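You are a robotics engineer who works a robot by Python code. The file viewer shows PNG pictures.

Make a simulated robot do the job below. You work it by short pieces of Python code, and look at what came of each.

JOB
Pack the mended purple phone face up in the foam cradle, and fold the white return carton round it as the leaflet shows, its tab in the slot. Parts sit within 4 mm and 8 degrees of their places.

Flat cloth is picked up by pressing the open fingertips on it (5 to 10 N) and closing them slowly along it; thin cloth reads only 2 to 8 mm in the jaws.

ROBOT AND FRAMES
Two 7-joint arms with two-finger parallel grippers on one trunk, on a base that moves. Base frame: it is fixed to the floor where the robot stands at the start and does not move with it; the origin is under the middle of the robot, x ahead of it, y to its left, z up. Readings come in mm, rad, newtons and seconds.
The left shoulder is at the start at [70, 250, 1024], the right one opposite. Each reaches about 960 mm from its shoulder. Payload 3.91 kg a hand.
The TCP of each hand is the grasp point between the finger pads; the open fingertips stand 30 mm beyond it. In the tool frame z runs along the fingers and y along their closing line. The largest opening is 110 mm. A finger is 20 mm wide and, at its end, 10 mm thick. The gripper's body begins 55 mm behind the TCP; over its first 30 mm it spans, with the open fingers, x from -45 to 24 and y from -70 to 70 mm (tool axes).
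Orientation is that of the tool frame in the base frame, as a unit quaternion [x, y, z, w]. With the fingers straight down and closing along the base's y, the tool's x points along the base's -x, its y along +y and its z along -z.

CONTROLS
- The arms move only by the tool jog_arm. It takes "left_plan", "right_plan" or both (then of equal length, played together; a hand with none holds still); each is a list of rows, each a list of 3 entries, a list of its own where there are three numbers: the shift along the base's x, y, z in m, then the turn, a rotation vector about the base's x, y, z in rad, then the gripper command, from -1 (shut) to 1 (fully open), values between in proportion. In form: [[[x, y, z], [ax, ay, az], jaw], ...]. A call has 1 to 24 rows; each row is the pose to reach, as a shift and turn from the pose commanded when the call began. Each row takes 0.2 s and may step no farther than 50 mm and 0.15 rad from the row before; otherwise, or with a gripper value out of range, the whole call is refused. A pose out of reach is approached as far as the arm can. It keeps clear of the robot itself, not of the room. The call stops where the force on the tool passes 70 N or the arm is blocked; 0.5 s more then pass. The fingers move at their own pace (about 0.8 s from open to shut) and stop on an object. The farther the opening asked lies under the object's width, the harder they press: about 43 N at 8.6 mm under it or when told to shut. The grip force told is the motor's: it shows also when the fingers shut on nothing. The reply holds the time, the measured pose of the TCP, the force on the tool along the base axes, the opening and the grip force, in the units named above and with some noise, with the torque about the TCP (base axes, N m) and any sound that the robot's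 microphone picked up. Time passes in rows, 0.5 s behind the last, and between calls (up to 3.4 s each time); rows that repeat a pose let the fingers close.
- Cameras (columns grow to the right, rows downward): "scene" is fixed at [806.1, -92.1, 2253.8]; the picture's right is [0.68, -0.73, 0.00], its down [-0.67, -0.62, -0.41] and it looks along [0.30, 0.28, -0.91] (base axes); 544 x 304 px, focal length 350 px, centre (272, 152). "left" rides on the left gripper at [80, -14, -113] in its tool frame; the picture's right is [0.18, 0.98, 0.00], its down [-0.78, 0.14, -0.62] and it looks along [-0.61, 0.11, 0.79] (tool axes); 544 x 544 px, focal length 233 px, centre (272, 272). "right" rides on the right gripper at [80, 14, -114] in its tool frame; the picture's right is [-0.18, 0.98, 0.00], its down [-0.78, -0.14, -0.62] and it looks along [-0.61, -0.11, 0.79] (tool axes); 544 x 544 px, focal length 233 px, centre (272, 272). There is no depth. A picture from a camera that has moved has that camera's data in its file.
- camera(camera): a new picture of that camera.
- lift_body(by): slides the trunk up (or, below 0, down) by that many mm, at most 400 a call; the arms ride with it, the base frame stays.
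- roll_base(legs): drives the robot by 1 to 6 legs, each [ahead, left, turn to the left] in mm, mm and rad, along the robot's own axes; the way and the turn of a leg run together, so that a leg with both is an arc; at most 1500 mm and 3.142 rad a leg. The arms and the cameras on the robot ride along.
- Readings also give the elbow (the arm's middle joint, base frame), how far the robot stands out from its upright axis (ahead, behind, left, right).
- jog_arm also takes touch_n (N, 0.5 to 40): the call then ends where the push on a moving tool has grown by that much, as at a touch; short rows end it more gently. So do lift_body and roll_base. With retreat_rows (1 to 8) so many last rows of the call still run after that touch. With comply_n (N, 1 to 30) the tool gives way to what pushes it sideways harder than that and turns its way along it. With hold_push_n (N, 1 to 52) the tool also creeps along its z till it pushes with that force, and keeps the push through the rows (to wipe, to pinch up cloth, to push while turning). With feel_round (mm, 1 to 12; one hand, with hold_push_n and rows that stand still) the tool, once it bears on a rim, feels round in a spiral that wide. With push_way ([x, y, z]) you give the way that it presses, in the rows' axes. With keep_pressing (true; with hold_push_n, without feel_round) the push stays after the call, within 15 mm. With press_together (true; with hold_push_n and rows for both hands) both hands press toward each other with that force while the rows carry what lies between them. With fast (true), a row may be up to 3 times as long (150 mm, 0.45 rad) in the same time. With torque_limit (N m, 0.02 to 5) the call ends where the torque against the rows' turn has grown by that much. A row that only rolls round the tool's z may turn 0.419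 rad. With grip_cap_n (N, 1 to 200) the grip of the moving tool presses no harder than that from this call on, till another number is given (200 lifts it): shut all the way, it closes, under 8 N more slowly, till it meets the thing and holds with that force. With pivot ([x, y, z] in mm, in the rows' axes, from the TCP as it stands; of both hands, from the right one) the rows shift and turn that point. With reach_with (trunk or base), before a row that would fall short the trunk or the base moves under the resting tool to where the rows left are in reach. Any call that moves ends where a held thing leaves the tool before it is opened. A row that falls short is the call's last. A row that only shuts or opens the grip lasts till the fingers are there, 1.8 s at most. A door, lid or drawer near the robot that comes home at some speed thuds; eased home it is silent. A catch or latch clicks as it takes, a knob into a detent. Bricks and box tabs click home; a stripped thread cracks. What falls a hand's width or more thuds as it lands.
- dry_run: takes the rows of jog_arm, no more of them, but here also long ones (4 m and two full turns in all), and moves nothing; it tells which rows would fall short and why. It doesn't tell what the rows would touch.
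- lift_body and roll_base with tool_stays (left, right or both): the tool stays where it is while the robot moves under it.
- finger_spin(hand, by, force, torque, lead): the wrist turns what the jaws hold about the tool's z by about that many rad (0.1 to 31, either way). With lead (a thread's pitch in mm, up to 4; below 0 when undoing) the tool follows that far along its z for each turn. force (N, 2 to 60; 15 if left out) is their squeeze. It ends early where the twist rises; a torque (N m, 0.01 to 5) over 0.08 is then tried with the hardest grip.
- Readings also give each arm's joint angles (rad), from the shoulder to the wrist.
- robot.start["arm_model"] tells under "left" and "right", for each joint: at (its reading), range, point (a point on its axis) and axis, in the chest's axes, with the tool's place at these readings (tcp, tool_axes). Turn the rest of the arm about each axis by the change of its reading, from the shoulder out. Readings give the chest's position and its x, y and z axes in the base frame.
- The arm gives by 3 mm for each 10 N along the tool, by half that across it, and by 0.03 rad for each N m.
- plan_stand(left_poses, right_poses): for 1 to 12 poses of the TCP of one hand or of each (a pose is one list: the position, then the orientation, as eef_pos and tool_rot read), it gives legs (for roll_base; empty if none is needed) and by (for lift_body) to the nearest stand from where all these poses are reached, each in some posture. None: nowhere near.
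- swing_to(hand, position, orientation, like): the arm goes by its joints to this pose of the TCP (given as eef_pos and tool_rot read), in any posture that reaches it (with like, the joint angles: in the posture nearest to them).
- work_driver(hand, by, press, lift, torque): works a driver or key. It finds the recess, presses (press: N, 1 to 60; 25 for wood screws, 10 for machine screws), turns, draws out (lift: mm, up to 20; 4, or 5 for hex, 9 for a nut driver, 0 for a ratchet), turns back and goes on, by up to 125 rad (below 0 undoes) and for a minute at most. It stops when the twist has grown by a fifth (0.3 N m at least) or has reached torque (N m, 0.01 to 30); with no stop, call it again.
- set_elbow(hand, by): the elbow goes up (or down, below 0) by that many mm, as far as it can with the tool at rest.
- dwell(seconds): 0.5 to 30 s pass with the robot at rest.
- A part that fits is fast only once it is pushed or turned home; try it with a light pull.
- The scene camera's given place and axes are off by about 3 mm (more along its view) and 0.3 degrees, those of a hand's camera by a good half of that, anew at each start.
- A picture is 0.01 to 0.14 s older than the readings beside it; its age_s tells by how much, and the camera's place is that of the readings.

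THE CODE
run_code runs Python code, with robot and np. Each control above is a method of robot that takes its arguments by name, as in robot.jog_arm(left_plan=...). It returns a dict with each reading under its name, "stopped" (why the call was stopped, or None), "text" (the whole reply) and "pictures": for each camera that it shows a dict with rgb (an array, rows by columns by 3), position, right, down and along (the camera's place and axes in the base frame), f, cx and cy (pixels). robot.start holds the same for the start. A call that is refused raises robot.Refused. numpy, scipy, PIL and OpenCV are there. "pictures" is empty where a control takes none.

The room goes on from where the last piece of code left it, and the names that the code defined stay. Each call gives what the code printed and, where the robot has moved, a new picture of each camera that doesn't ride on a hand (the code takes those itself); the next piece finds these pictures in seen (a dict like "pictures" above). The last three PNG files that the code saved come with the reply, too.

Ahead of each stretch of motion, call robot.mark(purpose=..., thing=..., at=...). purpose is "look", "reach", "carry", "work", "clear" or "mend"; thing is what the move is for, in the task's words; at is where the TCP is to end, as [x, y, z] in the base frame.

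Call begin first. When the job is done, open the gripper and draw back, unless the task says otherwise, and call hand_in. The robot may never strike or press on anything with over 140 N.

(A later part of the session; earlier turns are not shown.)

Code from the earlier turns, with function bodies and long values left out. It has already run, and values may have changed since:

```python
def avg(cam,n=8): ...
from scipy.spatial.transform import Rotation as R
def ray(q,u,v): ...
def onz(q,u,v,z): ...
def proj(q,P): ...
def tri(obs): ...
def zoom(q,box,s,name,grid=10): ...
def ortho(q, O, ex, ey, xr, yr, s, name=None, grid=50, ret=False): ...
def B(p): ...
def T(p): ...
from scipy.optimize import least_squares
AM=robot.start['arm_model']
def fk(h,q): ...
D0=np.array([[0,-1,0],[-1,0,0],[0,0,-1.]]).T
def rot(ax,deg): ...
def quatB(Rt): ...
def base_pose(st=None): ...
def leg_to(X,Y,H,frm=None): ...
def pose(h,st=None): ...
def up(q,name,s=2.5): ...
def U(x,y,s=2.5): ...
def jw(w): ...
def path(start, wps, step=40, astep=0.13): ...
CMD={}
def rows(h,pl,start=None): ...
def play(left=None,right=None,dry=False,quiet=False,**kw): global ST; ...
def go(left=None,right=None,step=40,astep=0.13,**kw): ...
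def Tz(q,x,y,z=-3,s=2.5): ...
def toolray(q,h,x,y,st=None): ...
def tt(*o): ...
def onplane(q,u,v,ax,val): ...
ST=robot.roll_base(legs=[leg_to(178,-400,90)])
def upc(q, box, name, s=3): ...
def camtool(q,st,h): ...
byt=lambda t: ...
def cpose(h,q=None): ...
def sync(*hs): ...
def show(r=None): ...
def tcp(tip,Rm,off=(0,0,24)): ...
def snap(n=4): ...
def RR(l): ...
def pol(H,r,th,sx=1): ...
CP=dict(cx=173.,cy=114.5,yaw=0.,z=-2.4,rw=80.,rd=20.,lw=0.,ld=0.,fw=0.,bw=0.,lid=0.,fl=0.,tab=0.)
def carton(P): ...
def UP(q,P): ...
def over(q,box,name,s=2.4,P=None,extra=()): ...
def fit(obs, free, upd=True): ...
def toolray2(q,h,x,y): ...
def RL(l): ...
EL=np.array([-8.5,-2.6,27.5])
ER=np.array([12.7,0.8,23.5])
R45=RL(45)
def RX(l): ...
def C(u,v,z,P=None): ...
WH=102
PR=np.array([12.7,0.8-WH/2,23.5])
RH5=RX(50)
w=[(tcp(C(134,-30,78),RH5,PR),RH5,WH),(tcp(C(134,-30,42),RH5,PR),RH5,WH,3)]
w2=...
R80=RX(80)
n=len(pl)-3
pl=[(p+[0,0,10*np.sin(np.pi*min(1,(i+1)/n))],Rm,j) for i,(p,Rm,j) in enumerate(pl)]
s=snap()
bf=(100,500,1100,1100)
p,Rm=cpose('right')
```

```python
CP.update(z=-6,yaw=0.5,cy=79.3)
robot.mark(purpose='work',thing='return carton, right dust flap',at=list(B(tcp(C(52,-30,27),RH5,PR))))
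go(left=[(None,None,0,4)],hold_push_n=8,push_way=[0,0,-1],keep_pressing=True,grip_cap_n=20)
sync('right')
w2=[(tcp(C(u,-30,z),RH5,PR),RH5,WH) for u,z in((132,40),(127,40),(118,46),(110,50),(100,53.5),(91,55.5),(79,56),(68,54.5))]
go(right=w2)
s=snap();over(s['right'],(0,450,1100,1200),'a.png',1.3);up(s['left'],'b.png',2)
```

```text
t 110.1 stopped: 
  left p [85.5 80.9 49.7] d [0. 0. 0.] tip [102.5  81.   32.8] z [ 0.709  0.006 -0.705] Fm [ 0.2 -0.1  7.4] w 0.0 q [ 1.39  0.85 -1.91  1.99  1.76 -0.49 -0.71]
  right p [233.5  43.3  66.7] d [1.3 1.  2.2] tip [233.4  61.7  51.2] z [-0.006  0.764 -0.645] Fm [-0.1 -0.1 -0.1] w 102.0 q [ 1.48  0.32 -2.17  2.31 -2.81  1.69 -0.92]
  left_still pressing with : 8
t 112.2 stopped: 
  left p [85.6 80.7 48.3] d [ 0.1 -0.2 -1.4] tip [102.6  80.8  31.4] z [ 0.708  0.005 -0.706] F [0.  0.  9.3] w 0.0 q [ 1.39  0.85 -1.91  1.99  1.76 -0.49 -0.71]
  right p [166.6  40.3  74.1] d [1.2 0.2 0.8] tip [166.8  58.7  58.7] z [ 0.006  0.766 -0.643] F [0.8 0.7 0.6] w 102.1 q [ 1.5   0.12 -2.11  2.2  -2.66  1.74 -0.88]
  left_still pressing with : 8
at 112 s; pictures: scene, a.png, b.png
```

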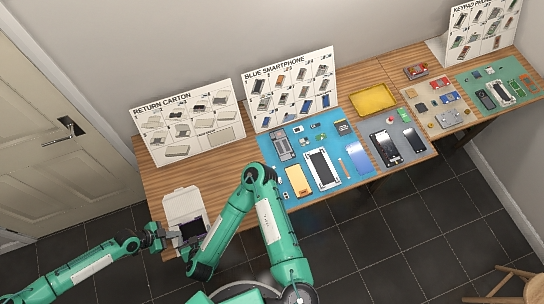

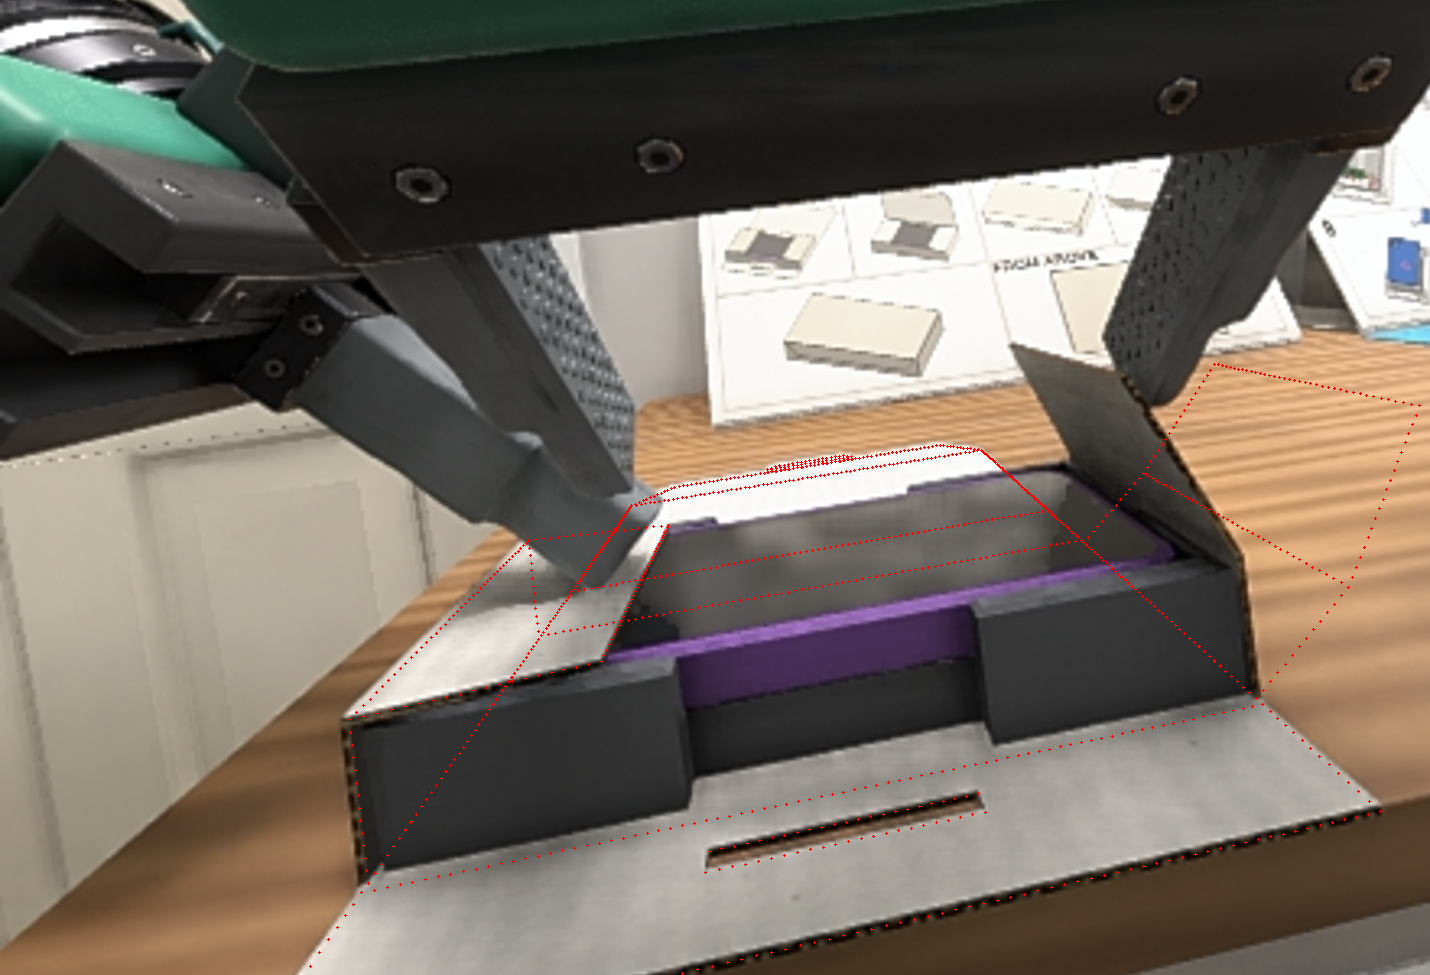

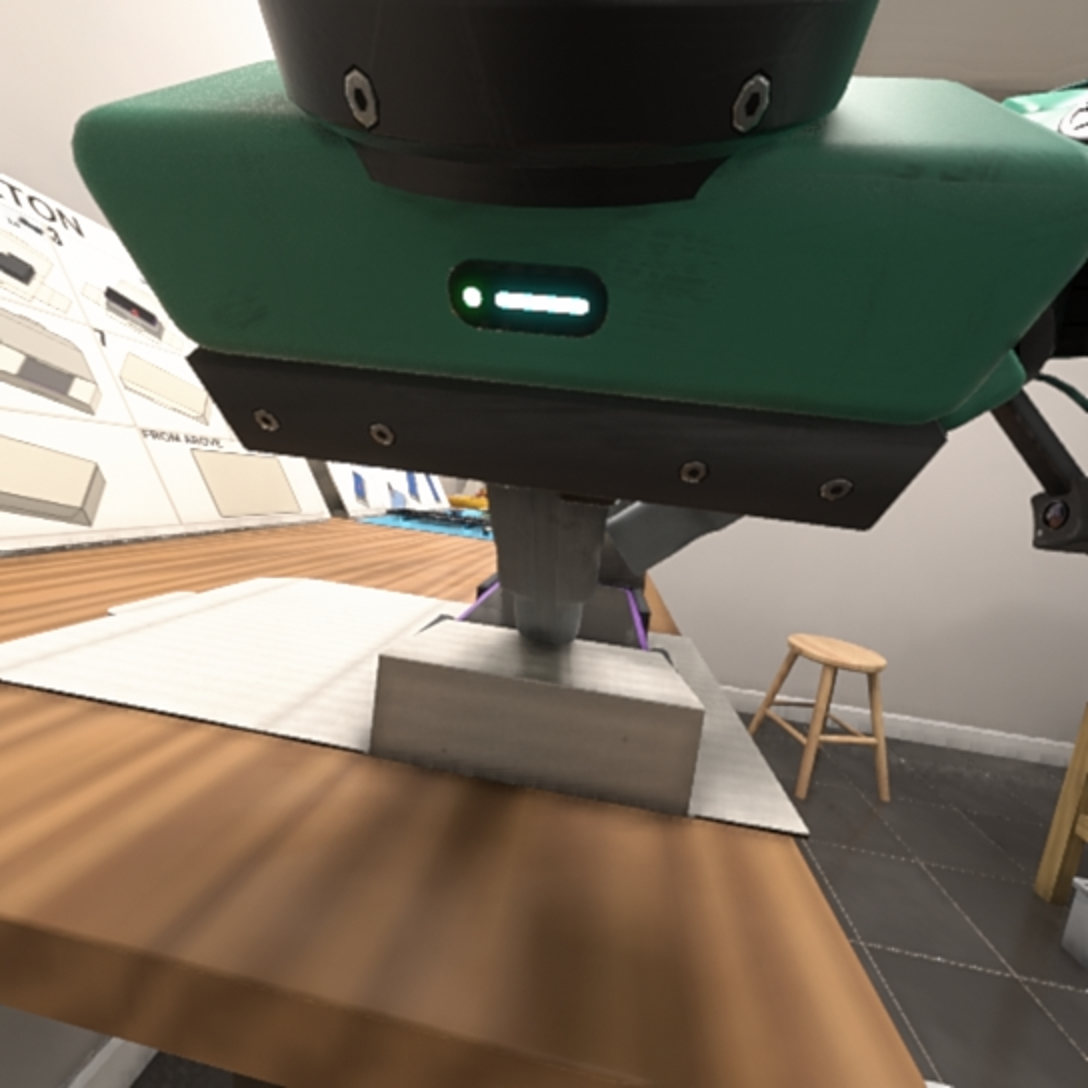

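```python
w2=[(tcp(C(u,-30.5,z),RH5,PR),RH5,WH) for u,z in((59.5,49),(53.5,41),(51.3,33),(51,28))]
go(right=w2+[(None,None,WH,1)])
go(right=[(None,None,WH,6)],hold_push_n=12,push_way=[0,0,-1],keep_pressing=True)
s=snap();CP.update(rw=90,rd=92);over(s['right'],(0,450,1200,1200),'a.png',1.25);up(s['left'],'b.png',2)
```

```text
t 113.6 stopped: 
  left p [85.1 81.  48.3] d [-0.3  0.1 -1.4] tip [102.1  81.1  31.3] z [ 0.708  0.005 -0.707] F [ 0.3 -0.3  6.1] w 0.0 q [ 1.39  0.85 -1.91  1.99  1.76 -0.49 -0.71]
  right p [146.6  39.7  49.6] d [-1.8  0.3  2.7] tip [146.7  58.1  34.2] z [ 0.002  0.768 -0.64 ] F [0.5 0.4 5.8] w 102.0 q [ 1.5   0.04 -2.17  2.12 -2.66  1.7  -0.81]
  left_still pressing with : 8
t 115.1 stopped: 
  left p [85.5 81.1 48.2] d [ 0.   0.2 -1.5] tip [102.5  81.2  31.3] z [ 0.708  0.004 -0.706] Fm [ 0.2 -0.1  8.2] w 0.0 q [ 1.39  0.85 -1.91  1.99  1.76 -0.5  -0.71]
  right p [146.9  37.   48.6] d [0. 0. 0.] tip [146.9  55.5  33.4] z [-0.001  0.773 -0.635] Fm [-0.1  0.3 10. ] w 102.0 q [ 1.5   0.04 -2.18  2.12 -2.66  1.7  -0.81]
  left_still pressing with : 8
  right_still pressing with : 12
at 115 s; pictures: scene, a.png, b.png
```

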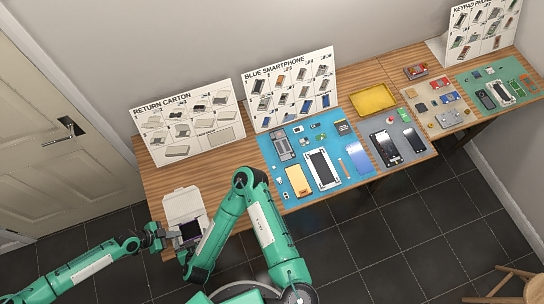

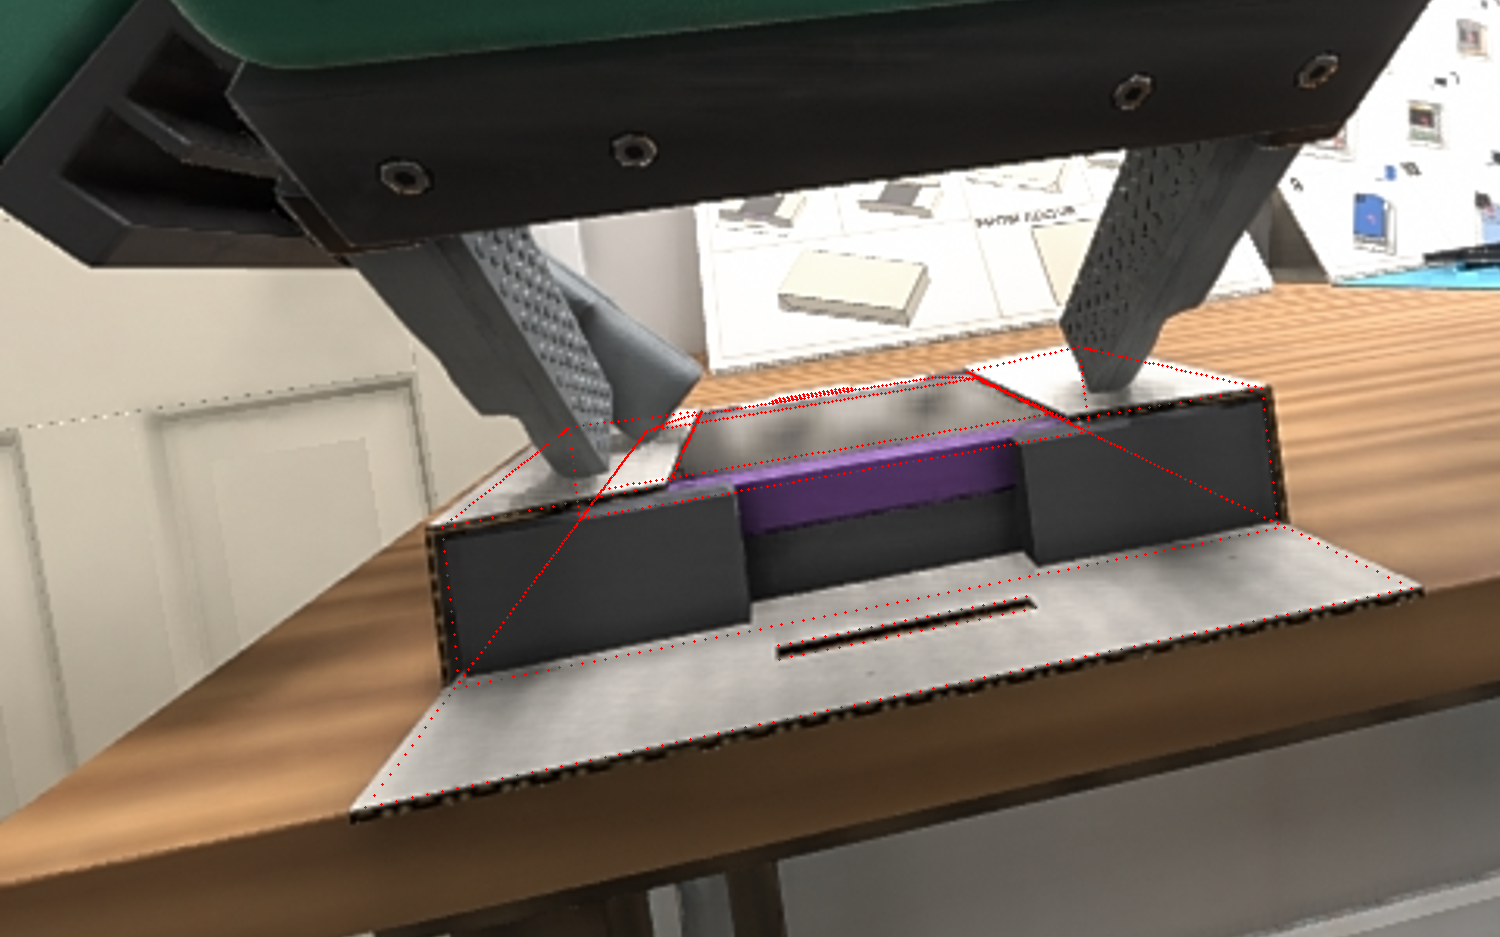

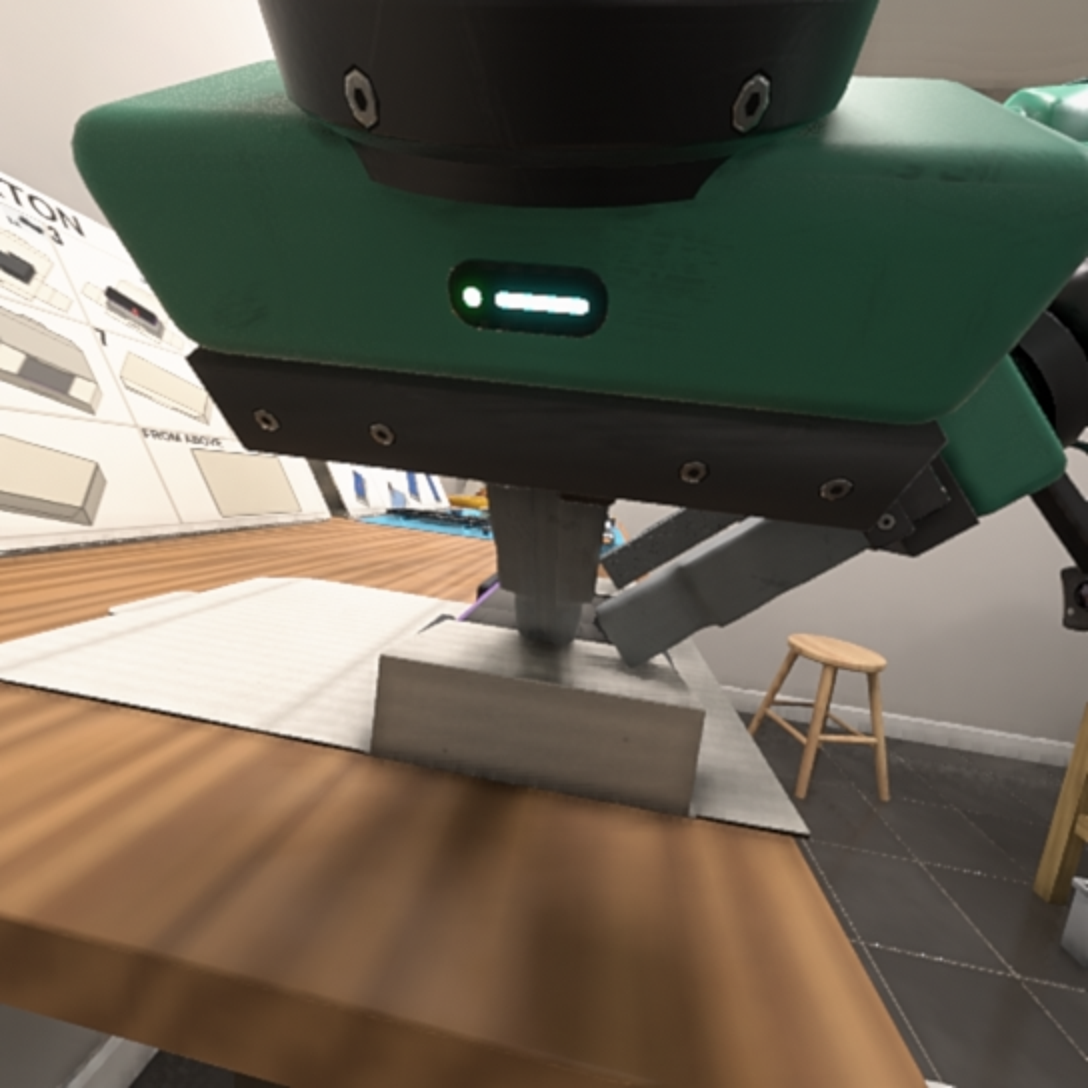

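```python
def ikm(h,p,Rm,bx_,by_,bz,q0):
    Rc=rot('z',90);pc=Rc.T@(np.array(p)-[bx_,by_,bz-809]);Rt=Rc.T@Rm
    rg=np.array(AM[h]['range']);mid=rg.mean(1);hw=(rg[:,1]-rg[:,0])/2
    def f(q):
        t,Rq,_=fk(h,q);return np.r_[(t-pc)/5,R.from_matrix(Rq@Rt.T).as_rotvec()*40,((q-mid)/hw)**3*0.5]
    o=least_squares(f,np.clip(q0,rg[:,0]+.01,rg[:,1]-.01),bounds=(rg[:,0],rg[:,1]),max_nfev=60)
    return o.x,np.linalg.norm(o.fun[:3])*5,np.minimum(o.x-rg[:,0],rg[:,1]-o.x).min()
EU=np.array([-7.3,0.8,23.5])
PL_=[(tcp([5,-18,-12],R45,EL),R45),(tcp([5,200,-12],R45,EL),R45),(tcp([30,160,110],R45,EL),R45),(tcp([50,48,28],RL(35),EL),RL(35))]
PR_=[(tcp([82,21,24],RH5,ER),RH5),(tcp([37,5,10],R80,EU),R80),(tcp([82,-25,0],RX(75),EU),RX(75))]
for b in[(174,-400,1192),(110,-430,1192),(110,-500,1192),(110,-560,1192),(60,-520,1192),(60,-560,1192),(60,-520,1100),(60,-560,1100),(20,-560,1100)]:
    o=[ikm('left',p,Rm,*b,ST['left_joint angles']) for p,Rm in PL_]+[ikm('right',p,Rm,*b,ST['right_joint angles']) for p,Rm in PR_]
    print(b,[(round(e),round(m,2)) for q,e,m in o],o[1][0].round(2),o[-1][0].round(2))
```

```text
(174, -400, 1192) [(0, np.float64(0.39)), (0, np.float64(0.85)), (0, np.float64(0.73)), (0, np.float64(0.43)), (0, np.float64(0.23)), (9, np.float64(0.0)), (10, np.float64(0.0))] [ 0.72  0.74 -0.92  1.48  1.71 -1.16 -1.19] [ 1.35 -0.4  -2.46  1.91 -2.75  2.01 -0.51]
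(110, -430, 1192) [(0, np.float64(0.44)), (0, np.float64(0.87)), (0, np.float64(0.82)), (0, np.float64(0.53)), (0, np.float64(0.27)), (3, np.float64(0.0)), (4, np.float64(0.0))] [ 0.8   0.6  -0.97  1.39  1.65 -1.14 -1.13] [ 1.44 -0.37 -2.57  2.   -2.7   2.01 -0.36]
(110, -500, 1192) [(0, np.float64(0.63)), (0, np.float64(0.82)), (0, np.float64(0.8)), (0, np.float64(0.75)), (0, np.float64(0.22)), (0, np.float64(0.0)), (0, np.float64(0.0))] [ 0.94  0.47 -1.02  1.07  1.73 -1.18 -1.29] [ 1.44 -0.23 -2.53  1.91 -2.86  1.91 -0.51]
(110, -560, 1192) [(0, np.float64(0.81)), (0, np.float64(0.65)), (0, np.float64(0.73)), (0, np.float64(0.88)), (0, np.float64(0.21)), (0, np.float64(0.0)), (0, np.float64(0.0))] [ 1.03  0.29 -0.91  0.68  1.67 -1.29 -1.47] [ 1.5  -0.2  -2.54  1.81 -2.86  1.75 -0.52]
(60, -520, 1192) [(0, np.float64(0.69)), (0, np.float64(0.76)), (0, np.float64(0.81)), (0, np.float64(0.84)), (0, np.float64(0.14)), (2, np.float64(0.0)), (4, np.float64(0.0))] [ 1.    0.36 -1.09  0.96  1.75 -1.15 -1.28] [ 1.49 -0.14 -2.57  1.96 -2.86  1.87 -0.47]
(60, -560, 1192) [(0, np.float64(0.82)), (0, np.float64(0.62)), (0, np.float64(0.77)), (0, np.float64(0.9)), (0, np.float64(0.14)), (2, np.float64(0.0)), (5, np.float64(0.0))] [ 1.04  0.22 -0.94  0.68  1.66 -1.25 -1.42] [ 1.53 -0.12 -2.57  1.89 -2.86  1.76 -0.5 ]
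(60, -520, 1100) [(0, np.float64(0.56)), (0, np.float64(0.78)), (0, np.float64(0.76)), (0, np.float64(0.76)), (0, np.float64(0.33)), (0, np.float64(0.06)), (0, np.float64(0.07))] [ 1.08  0.42 -1.05  1.11  1.73 -1.23 -1.12] [ 1.71 -0.13 -2.5   2.16 -2.79  1.88 -0.47]
(60, -560, 1100) [(0, np.float64(0.69)), (0, np.float64(0.72)), (0, np.float64(0.71)), (0, np.float64(0.84)), (0, np.float64(0.32)), (0, np.float64(0.0)), (0, np.float64(0.01))] [ 1.14  0.32 -1.03  0.88  1.74 -1.28 -1.23] [ 1.71 -0.05 -2.48  2.09 -2.85  1.78 -0.55]
(20, -560, 1100) [(0, np.float64(0.7)), (0, np.float64(0.66)), (0, np.float64(0.74)), (0, np.float64(0.85)), (0, np.float64(0.26)), (0, np.float64(0.0)), (1, np.float64(0.0))] [ 1.16  0.26 -1.08  0.86  1.75 -1.23 -1.2 ] [ 1.76 -0.03 -2.57  2.15 -2.86  1.77 -0.47]
at 115 s; pictures: none, as the robot has not moved
```

```python
for bz in(1050,980,920):
  for bxx,byy in[(174,-520),(174,-580),(110,-520),(110,-580),(50,-580)]:
    b=(bxx,byy,bz)
    o=[ikm('left',p,Rm,*b,ST['left_joint angles']) for p,Rm in PL_]+[ikm('right',p,Rm,*b,ST['right_joint angles']) for p,Rm in PR_]
    el=lambda h,q:(rot('z',90)@fk(h,q)[2][3]+[bxx,byy,bz-809]).round()
    print(b,[(round(e),float(round(m,2))) for q,e,m in o],o[-1][0].round(2),el('right',o[-1][0]),el('right',o[-3][0]),el('left',o[1][0]))
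```

```text
(174, -520, 1050) [(0, 0.54), (0, 0.65), (0, 0.64), (0, 0.7), (0, 0.4), (0, 0.09), (0, 0.13)] [ 1.76 -0.27 -2.26  2.   -2.61  1.85 -0.64] [305. -76. 300.] [406. -65. 338.] [-288. -142.  107.]
(174, -580, 1050) [(0, 0.73), (0, 0.57), (0, 0.57), (0, 0.74), (0, 0.44), (0, 0.11), (0, 0.17)] [ 1.74 -0.18 -2.25  1.89 -2.69  1.73 -0.74] [ 338. -126.  295.] [ 423. -120.  316.] [-226. -161.  126.]
(110, -520, 1050) [(0, 0.51), (0, 0.7), (0, 0.69), (0, 0.71), (0, 0.45), (0, 0.16), (0, 0.16)] [ 1.81 -0.19 -2.35  2.14 -2.64  1.85 -0.53] [272. -71. 322.] [404. -68. 343.] [-322. -126.  101.]
(110, -580, 1050) [(0, 0.71), (0, 0.63), (0, 0.62), (0, 0.77), (0, 0.48), (0, 0.09), (0, 0.12)] [ 1.79 -0.08 -2.34  2.03 -2.74  1.72 -0.66] [ 314. -122.  316.] [ 423. -125.  318.] [-262. -152.  121.]
(50, -580, 1050) [(0, 0.71), (0, 0.67), (0, 0.66), (0, 0.8), (0, 0.41), (0, 0.04), (0, 0.04)] [ 1.82  0.03 -2.42  2.14 -2.83  1.72 -0.61] [ 300. -122.  327.] [ 429. -139.  304.] [-289. -142.  120.]
(174, -520, 980) [(0, 0.5), (0, 0.61), (0, 0.58), (0, 0.69), (0, 0.42), (0, 0.1), (0, 0.15)] [ 1.96 -0.25 -2.17  2.08 -2.46  1.79 -0.64] [309. -94. 307.] [416. -83. 325.] [-297. -134.   75.]
(174, -580, 980) [(0, 0.7), (0, 0.53), (0, 0.51), (0, 0.68), (0, 0.46), (0, 0.18), (0, 0.24)] [ 1.91 -0.16 -2.18  1.97 -2.57  1.69 -0.76] [ 346. -140.  292.] [ 431. -133.  299.] [-238. -156.   92.]
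(110, -520, 980) [(0, 0.48), (0, 0.66), (0, 0.63), (0, 0.7), (0, 0.43), (0, 0.19), (0, 0.22)] [ 2.01 -0.16 -2.26  2.23 -2.51  1.78 -0.54] [282. -93. 328.] [416. -88. 326.] [-331. -117.   70.]
(110, -580, 980) [(0, 0.67), (0, 0.58), (0, 0.56), (0, 0.72), (0, 0.58), (0, 0.2), (0, 0.24)] [ 1.96 -0.05 -2.26  2.12 -2.62  1.68 -0.69] [ 327. -139.  311.] [ 431. -140.  298.] [-273. -145.   88.]
(50, -580, 980) [(0, 0.68), (0, 0.63), (0, 0.61), (0, 0.74), (0, 0.47), (0, 0.14), (0, 0.14)] [ 1.98  0.08 -2.33  2.23 -2.72  1.67 -0.68] [ 320. -141.  317.] [ 435. -153.  283.] [-299. -135.   86.]
(174, -520, 920) [(0, 0.5), (0, 0.57), (0, 0.52), (0, 0.67), (0, 0.45), (0, 0.13), (0, 0.19)] [ 2.12 -0.22 -2.08  2.12 -2.34  1.73 -0.67] [ 323. -119.  306.] [ 427. -103.  305.] [-299. -127.   49.]
(174, -580, 920) [(0, 0.69), (0, 0.49), (0, 0.46), (0, 0.63), (0, 0.48), (0, 0.21), (0, 0.28)] [ 2.05 -0.13 -2.11  2.01 -2.46  1.64 -0.81] [ 359. -158.  284.] [ 437. -149.  278.] [-240. -151.   66.]
(110, -520, 920) [(0, 0.48), (0, 0.62), (0, 0.58), (0, 0.71), (0, 0.44), (0, 0.23), (0, 0.24)] [ 2.17 -0.11 -2.16  2.28 -2.4   1.71 -0.6 ] [ 302. -120.  325.] [ 428. -108.  304.] [-333. -109.   44.]
(110, -580, 920) [(0, 0.67), (0, 0.54), (0, 0.51), (0, 0.66), (0, 0.59), (0, 0.29), (0, 0.34)] [ 2.08  0.   -2.18  2.16 -2.53  1.63 -0.76] [ 346. -160.  299.] [ 438. -156.  276.] [-275. -140.   62.]
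(50, -580, 920) [(0, 0.68), (0, 0.59), (0, 0.55), (0, 0.69), (0, 0.48), (0, 0.22), (0, 0.23)] [ 2.09  0.15 -2.23  2.27 -2.63  1.63 -0.77] [ 347. -162.  298.] [ 441. -169.  261.] [-301. -129.   61.]
at 115 s; pictures: none, as the robot has not moved
```

```python
robot.mark(purpose='reach',thing='return carton, front wall',at=list(B(tcp([0,-15,-16],R45,EL))))
p=CMD['left'][0]
go(left=[(p+[-3,2,12],None,0,2),(p+[-35,2,20],None,0,1)],quiet=True);sync('left')
go(left=[(tcp([20,70,50],R45,EL),R45,0,2),(tcp([-8,20,35],R45,EL),R45,0,2)])
s=snap(2);over(s['right'],(0,450,1200,1200),'a.png',1.0)
ST=robot.roll_base(legs=[leg_to(120,-570,90.1)],tool_stays='both');show();print(base_pose())
s=snap(2);over(s['right'],(0,450,1200,1200),'b.png',1.0)
```

```text
t 117.7 stopped: 
  left p [-30.6  20.6  49.9] d [ 2.9 -2.   1.5] tip [-13.6  20.7  32.9] z [ 0.705  0.003 -0.71 ] F [0.7 0.1 0.5] w 0.0 q [ 1.33  1.2  -1.89  2.13  1.89 -0.58 -1.03]
  right p [146.3  39.9  49.1] d [-0.6  3.   0.4] tip [146.3  58.5  33.8] z [-0.     0.773 -0.635] F [-0.1 -0.2 15.4] w 101.8 q [ 1.49  0.04 -2.18  2.12 -2.67  1.7  -0.81]
  right_still pressing with : 12
t 122.0 stopped: 
  left p [-28.6  21.7  49.5] d [ 4.8 -0.9  1. ] tip [-11.7  21.7  32.4] z [ 0.704  0.002 -0.71 ] F [-0.5  0.6  0.3] w 0.0 q [ 1.33  0.83 -1.74  1.64  2.12 -0.74 -1.15]
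  right p [148.   40.9  48.6] d [ 1.1  3.9 -0. ] tip [148.   59.5  33.4] z [ 0.001  0.773 -0.635] F [ 0.2 -0.6 11.4] w 101.8 q [ 1.61  0.24 -2.22  1.85 -2.68  1.25 -1.03]
  right_still pressing with : 12
(np.float64(121.4049035833896), np.float64(-567.1126602236172), np.float64(90.27341396783535))
at 122 s; pictures: scene, a.png, b.png
```

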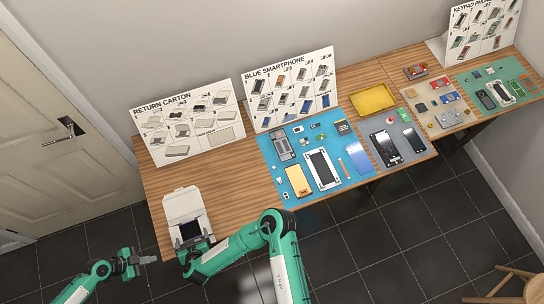

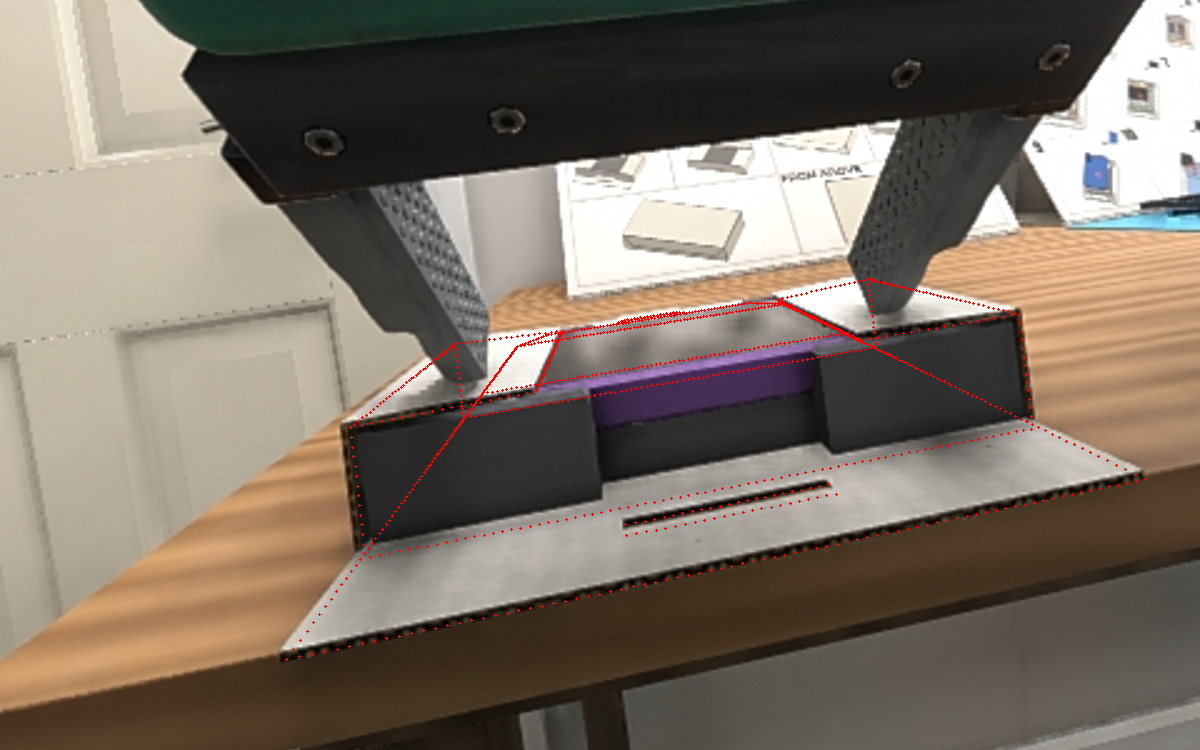

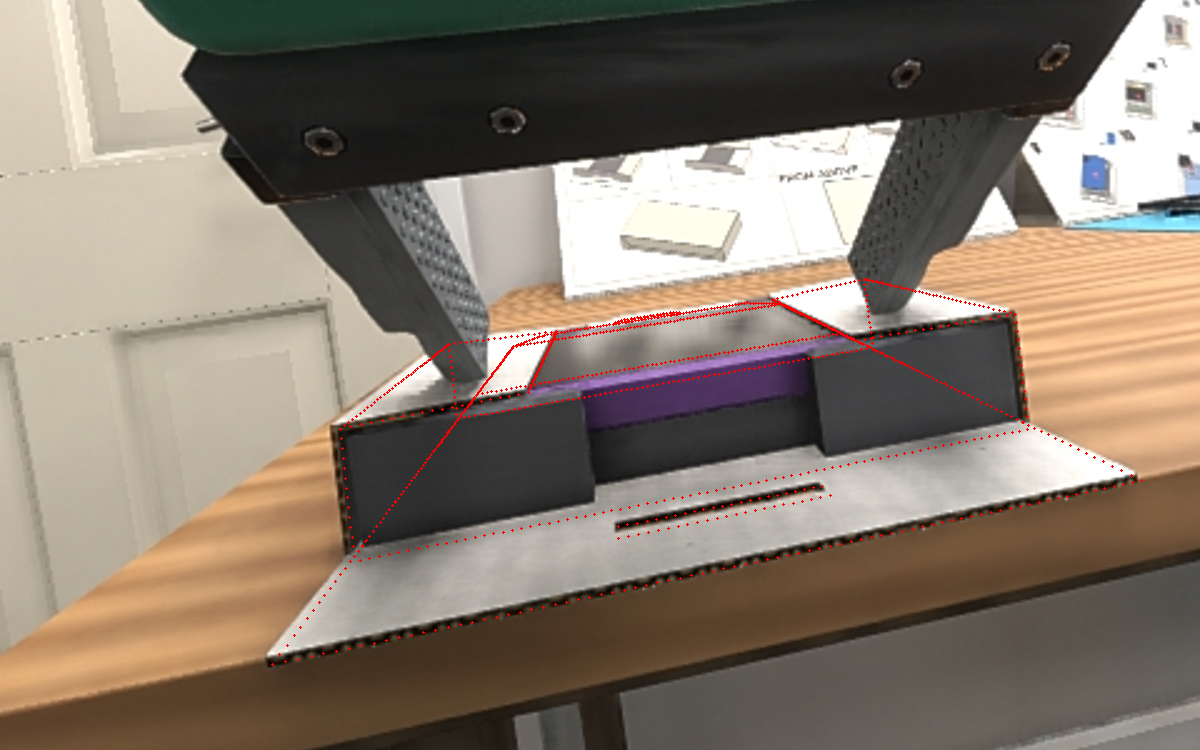

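```python
ST=robot.lift_body(by=-220,tool_stays='both',touch_n=20);show();print(ST['chest position'],T(ST['left_elbow']),T(ST['right_elbow']))
s=snap();over(s['right'],(0,450,1200,1200),'a.png',1.25);over(s['left'],(100,560,1300,1360),'b.png',1.2)
```

```text
t 136.2 stopped: 
  left p [-28.6  21.7  49.9] d [ 4.8 -0.9  1.4] tip [-11.7  21.8  32.8] z [ 0.704  0.002 -0.71 ] F [-0.5 -0.5  0.2] w 0.0 q [ 1.67  0.9  -1.66  1.77  2.21 -0.99 -0.89]
  right p [148.3  40.6  48.7] d [1.4 3.6 0.1] tip [148.3  59.1  33.5] z [ 0.002  0.773 -0.634] F [ 0.6 -0.6 10.7] w 101.9 q [ 1.99  0.35 -2.01  2.01 -2.25  1.28 -1.27]
  right_still pressing with : 12
[497.2, -228.7, 975.1] [-431.991 -235.504  190.3  ] [ 489.358 -144.422  312.5  ]
at 136 s; pictures: scene, a.png, b.png
```

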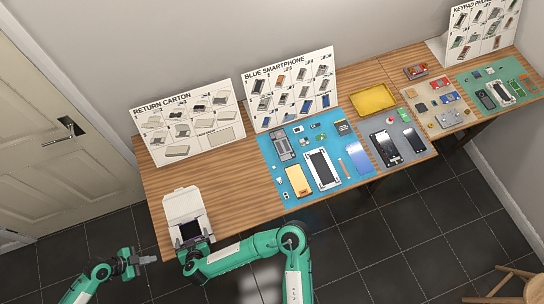

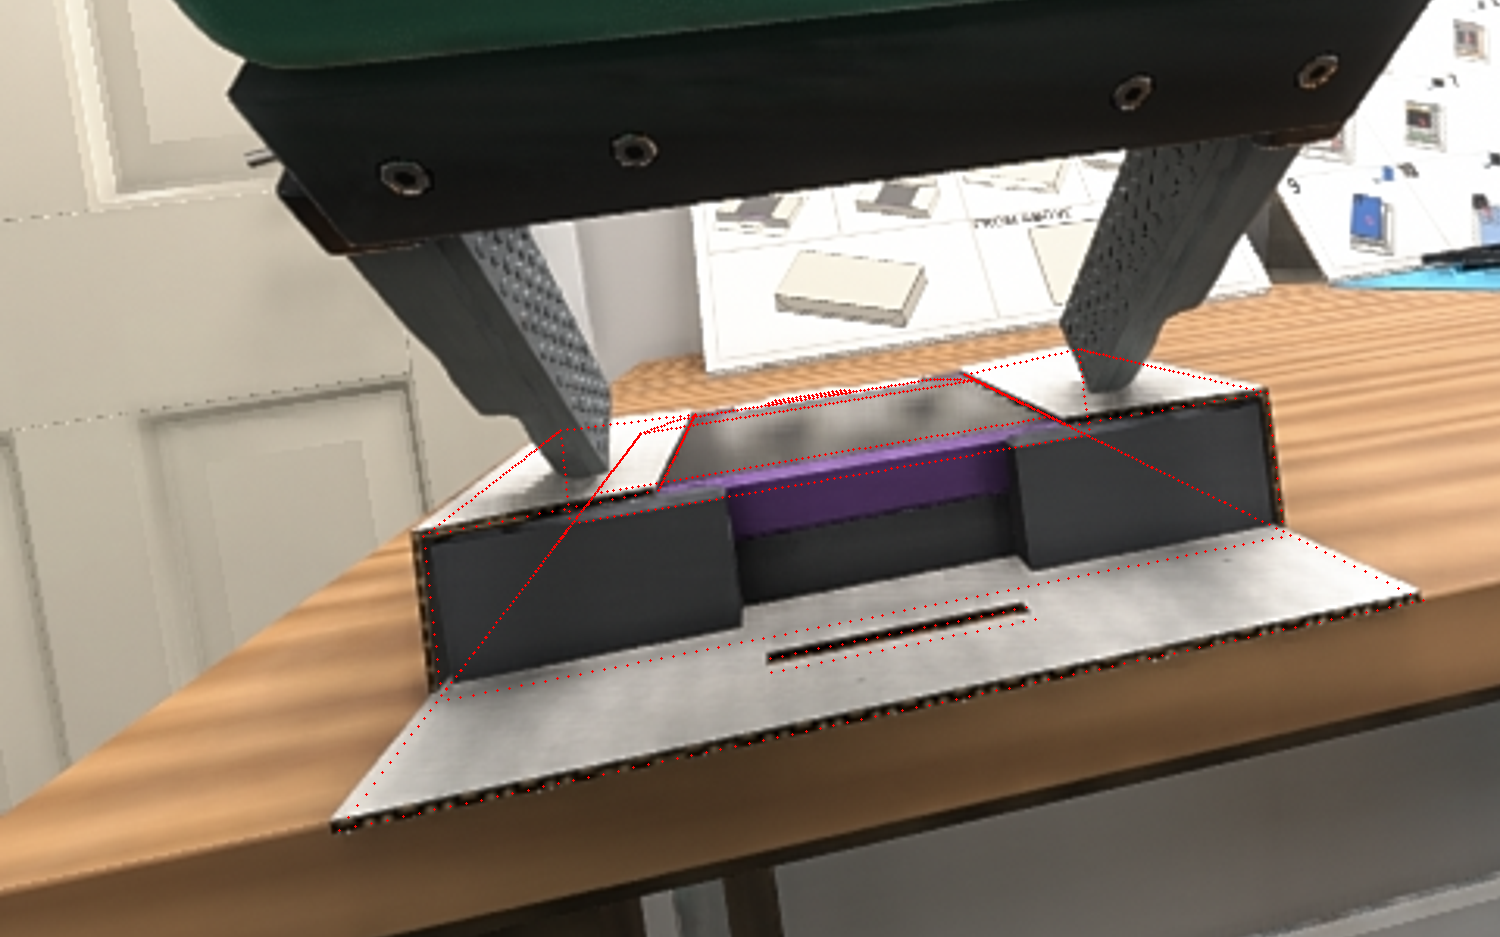

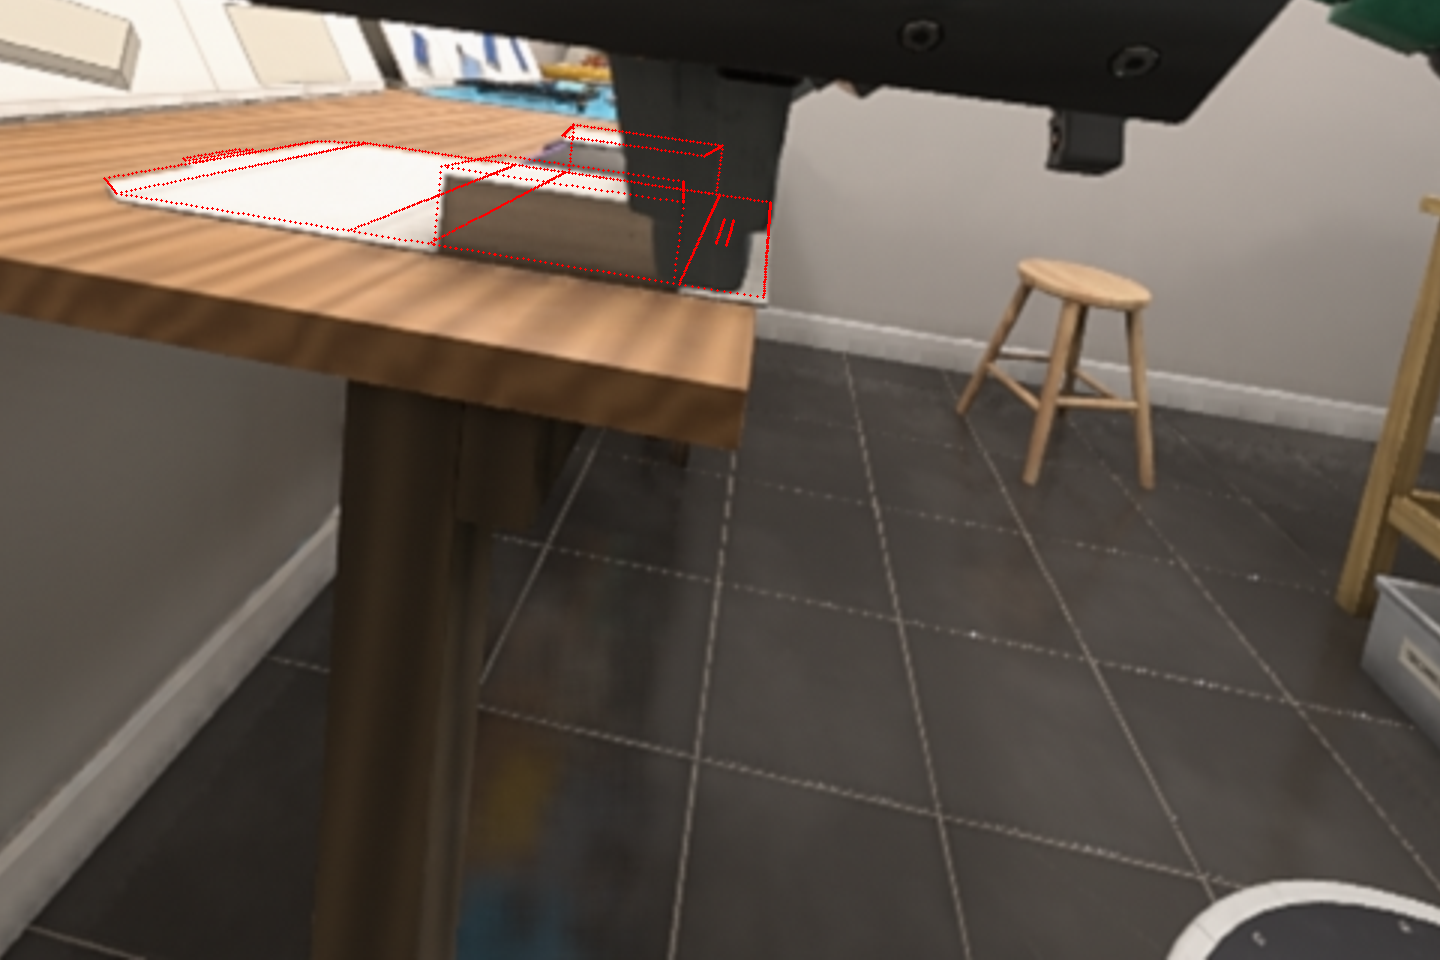

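```python
sync()
p=CMD['right'][0]
robot.mark(purpose='work',thing='return carton (slide its edges over the table edge)',at=list(B(p+[-66,-27,0])))
go(left=[(tcp([-10,-17,5],R45,EL),R45,0,2),(tcp([2,-17,-26],R45,EL),R45,0,3)],right=[(p+[-3,-1,0],None,WH,1),(p+[-63,-26,0],None,WH,9),(p+[-66,-27,0],None,WH,1),(None,None,WH,2)])
CP.update(cx=81.4,cy=53.3)
s=snap();over(s['right'],(0,450,1200,1200),'a.png',1.25);over(s['left'],(100,560,1000,1000),'b.png',1.7)
```

```text
t 139.0 stopped: 
  left p [-23.5 -14.  -10.1] d [-0.1  0.4  2.5] tip [ -6.6 -14.1 -27.1] z [ 0.704 -0.001 -0.71 ] Fm [0.1 0.3 0. ] w 0.0 q [ 1.58  0.95 -1.68  1.89  2.1  -0.87 -0.86]
  right p [83.6 13.7 44.1] d [ 1.3  0.1 -4.6] tip [83.8 32.1 28.7] z [ 0.006  0.766 -0.643] Fm [0.2 0.5 0.1] w 101.9 q [ 1.96  0.18 -1.95  1.96 -2.2   1.37 -1.2 ]
at 139 s; pictures: scene, a.png, b.png
```

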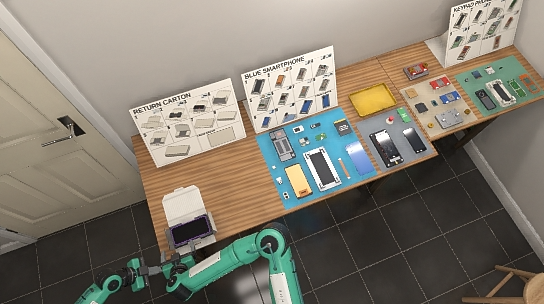

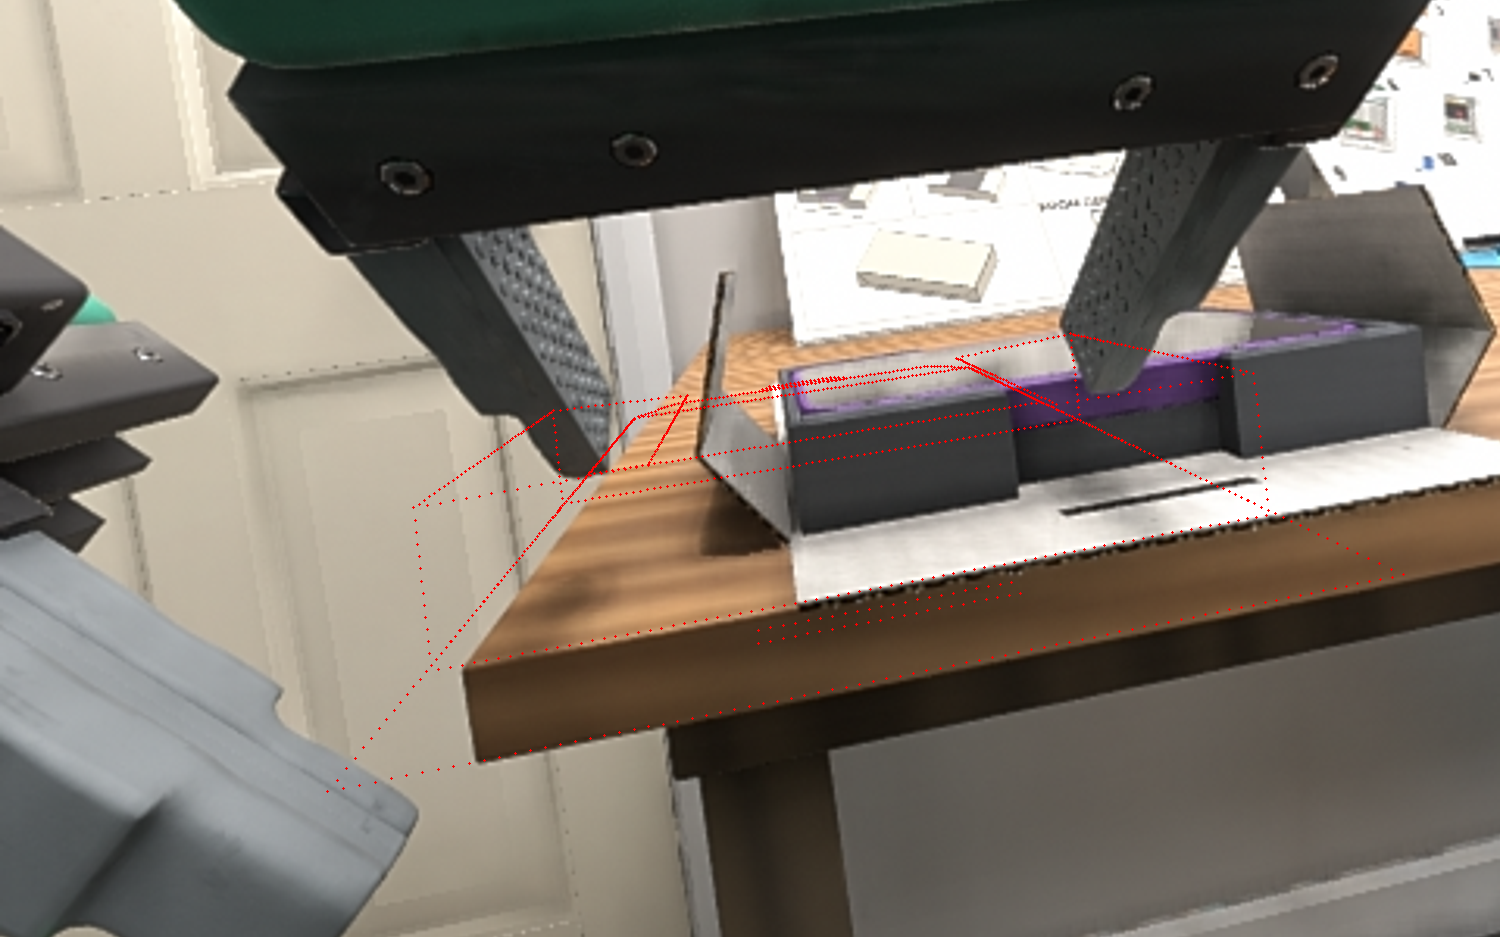

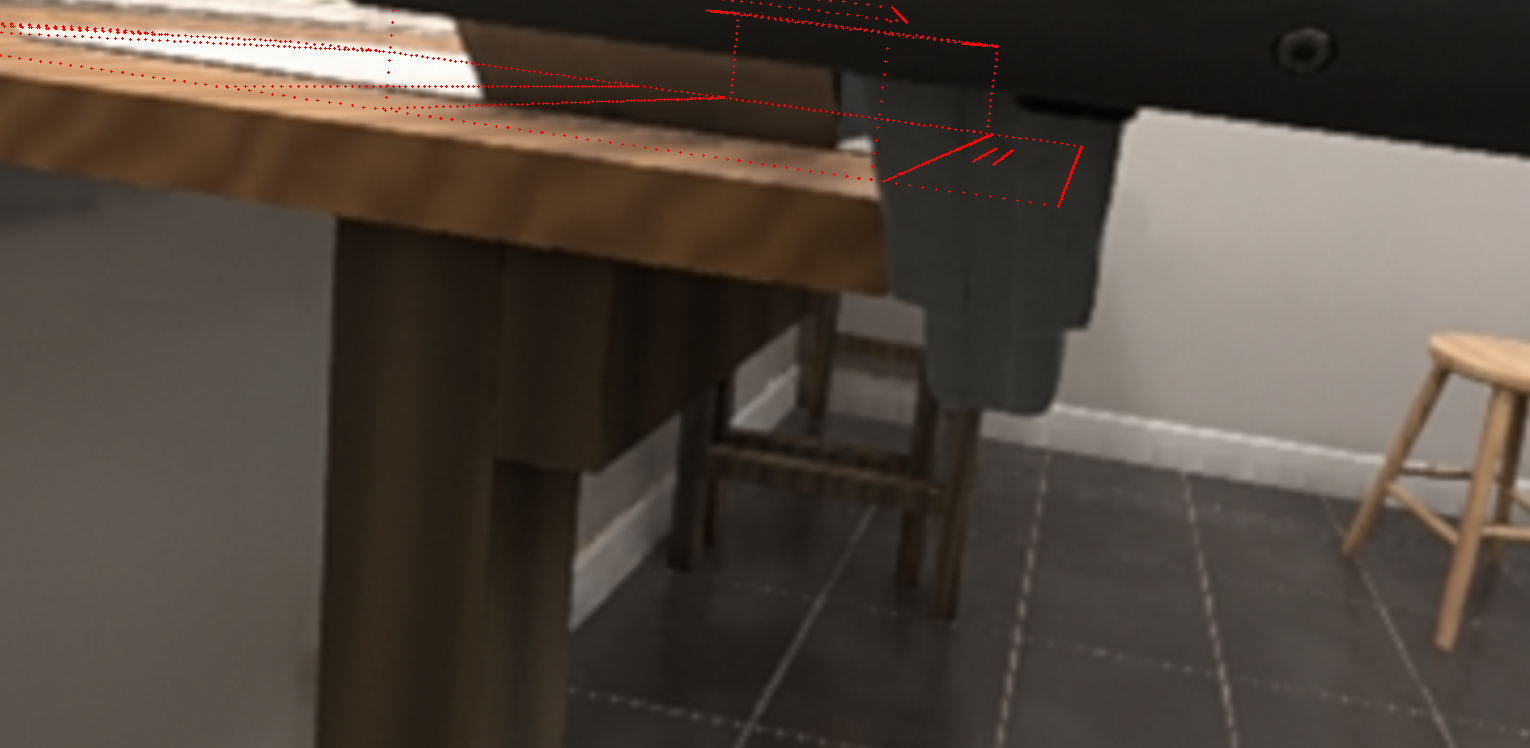

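```python
CP.update(cx=147.4,cy=80.3,lw=50,ld=45,rw=55,rd=50)
bg=(0,450,1200,1200)
fit([(s['right'],bg,1.25,{'fL':(798,606),'l0F':(790,545),'l1F':(698,456),'l2F':(724,272),'r0F':(1443,428),'r1F':(1495,328),'r2F':(1423,186),'s1L':(1062,514),'s1R':(1260,482)})],['cx','cy','z','yaw','rw','rd','lw','ld'])
print('table corner',onplane(s['right'],*U(462/1.25,450+668/1.25),2,CP['z']-0.7))
sync('right')
robot.mark(purpose='mend',thing='return carton (slide its edges over the table edge)',at=list(B(tcp([82,50,20],RH5,ER))))
p=CMD['right'][0]
go(right=[(p+[8,-14,10],None,70,2),(p+[55,-12,14],None,70,3),(tcp(C(0,-5,36),RH5,ER),RH5,70,3),(tcp(C(0,-3,28),RH5,ER),RH5,70,2)])
p=CMD['right'][0]
go(right=[(p+[0,0,-2],None,70,1),(None,None,70,4)],hold_push_n=6,push_way=[0,0,-1])
s=snap(2);over(s['right'],bg,'a.png',1.25)
```

```text
{'cx': 146.6, 'cy': 78.9, 'z': -4.7, 'yaw': 0.2, 'rw': 51.0, 'rd': 54.5, 'lw': 52.5, 'ld': 53.0} rms px 0.65
table corner [ 7.8  4.7 -5.4]
t 141.8 stopped: 
  left p [-23.5 -14.1 -10.2] d [-0.   0.3  2.4] tip [ -6.6 -14.1 -27.2] z [ 0.705 -0.001 -0.71 ] F [-0.5  0.4  0.9] w 0.0 q [ 1.58  0.95 -1.69  1.89  2.11 -0.87 -0.86]
  right p [146.2  65.2  46.1] d [-1.2 -0.9 -2. ] tip [146.3  83.5  30.7] z [ 0.004  0.765 -0.644] F [0.1 0.2 0.7] w 69.2 q [ 1.97  0.34 -2.    1.94 -2.24  1.25 -1.32]
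t 143.0 stopped: 
  left p [-23.5 -14.3 -10.3] d [-0.1  0.1  2.3] tip [ -6.6 -14.3 -27.3] z [ 0.704 -0.001 -0.71 ] Fm [ 0.1 -0.1 -0.1] w 0.0 q [ 1.58  0.95 -1.69  1.89  2.11 -0.87 -0.86]
  right p [145.3  65.   46.9] d [0. 0. 0.] tip [145.4  83.5  31.6] z [ 0.003  0.769 -0.639] Fm [ 0.2 -0.   7.6] w 69.2 q [ 1.96  0.34 -2.    1.94 -2.25  1.25 -1.32]
at 143 s; pictures: scene, a.png
```

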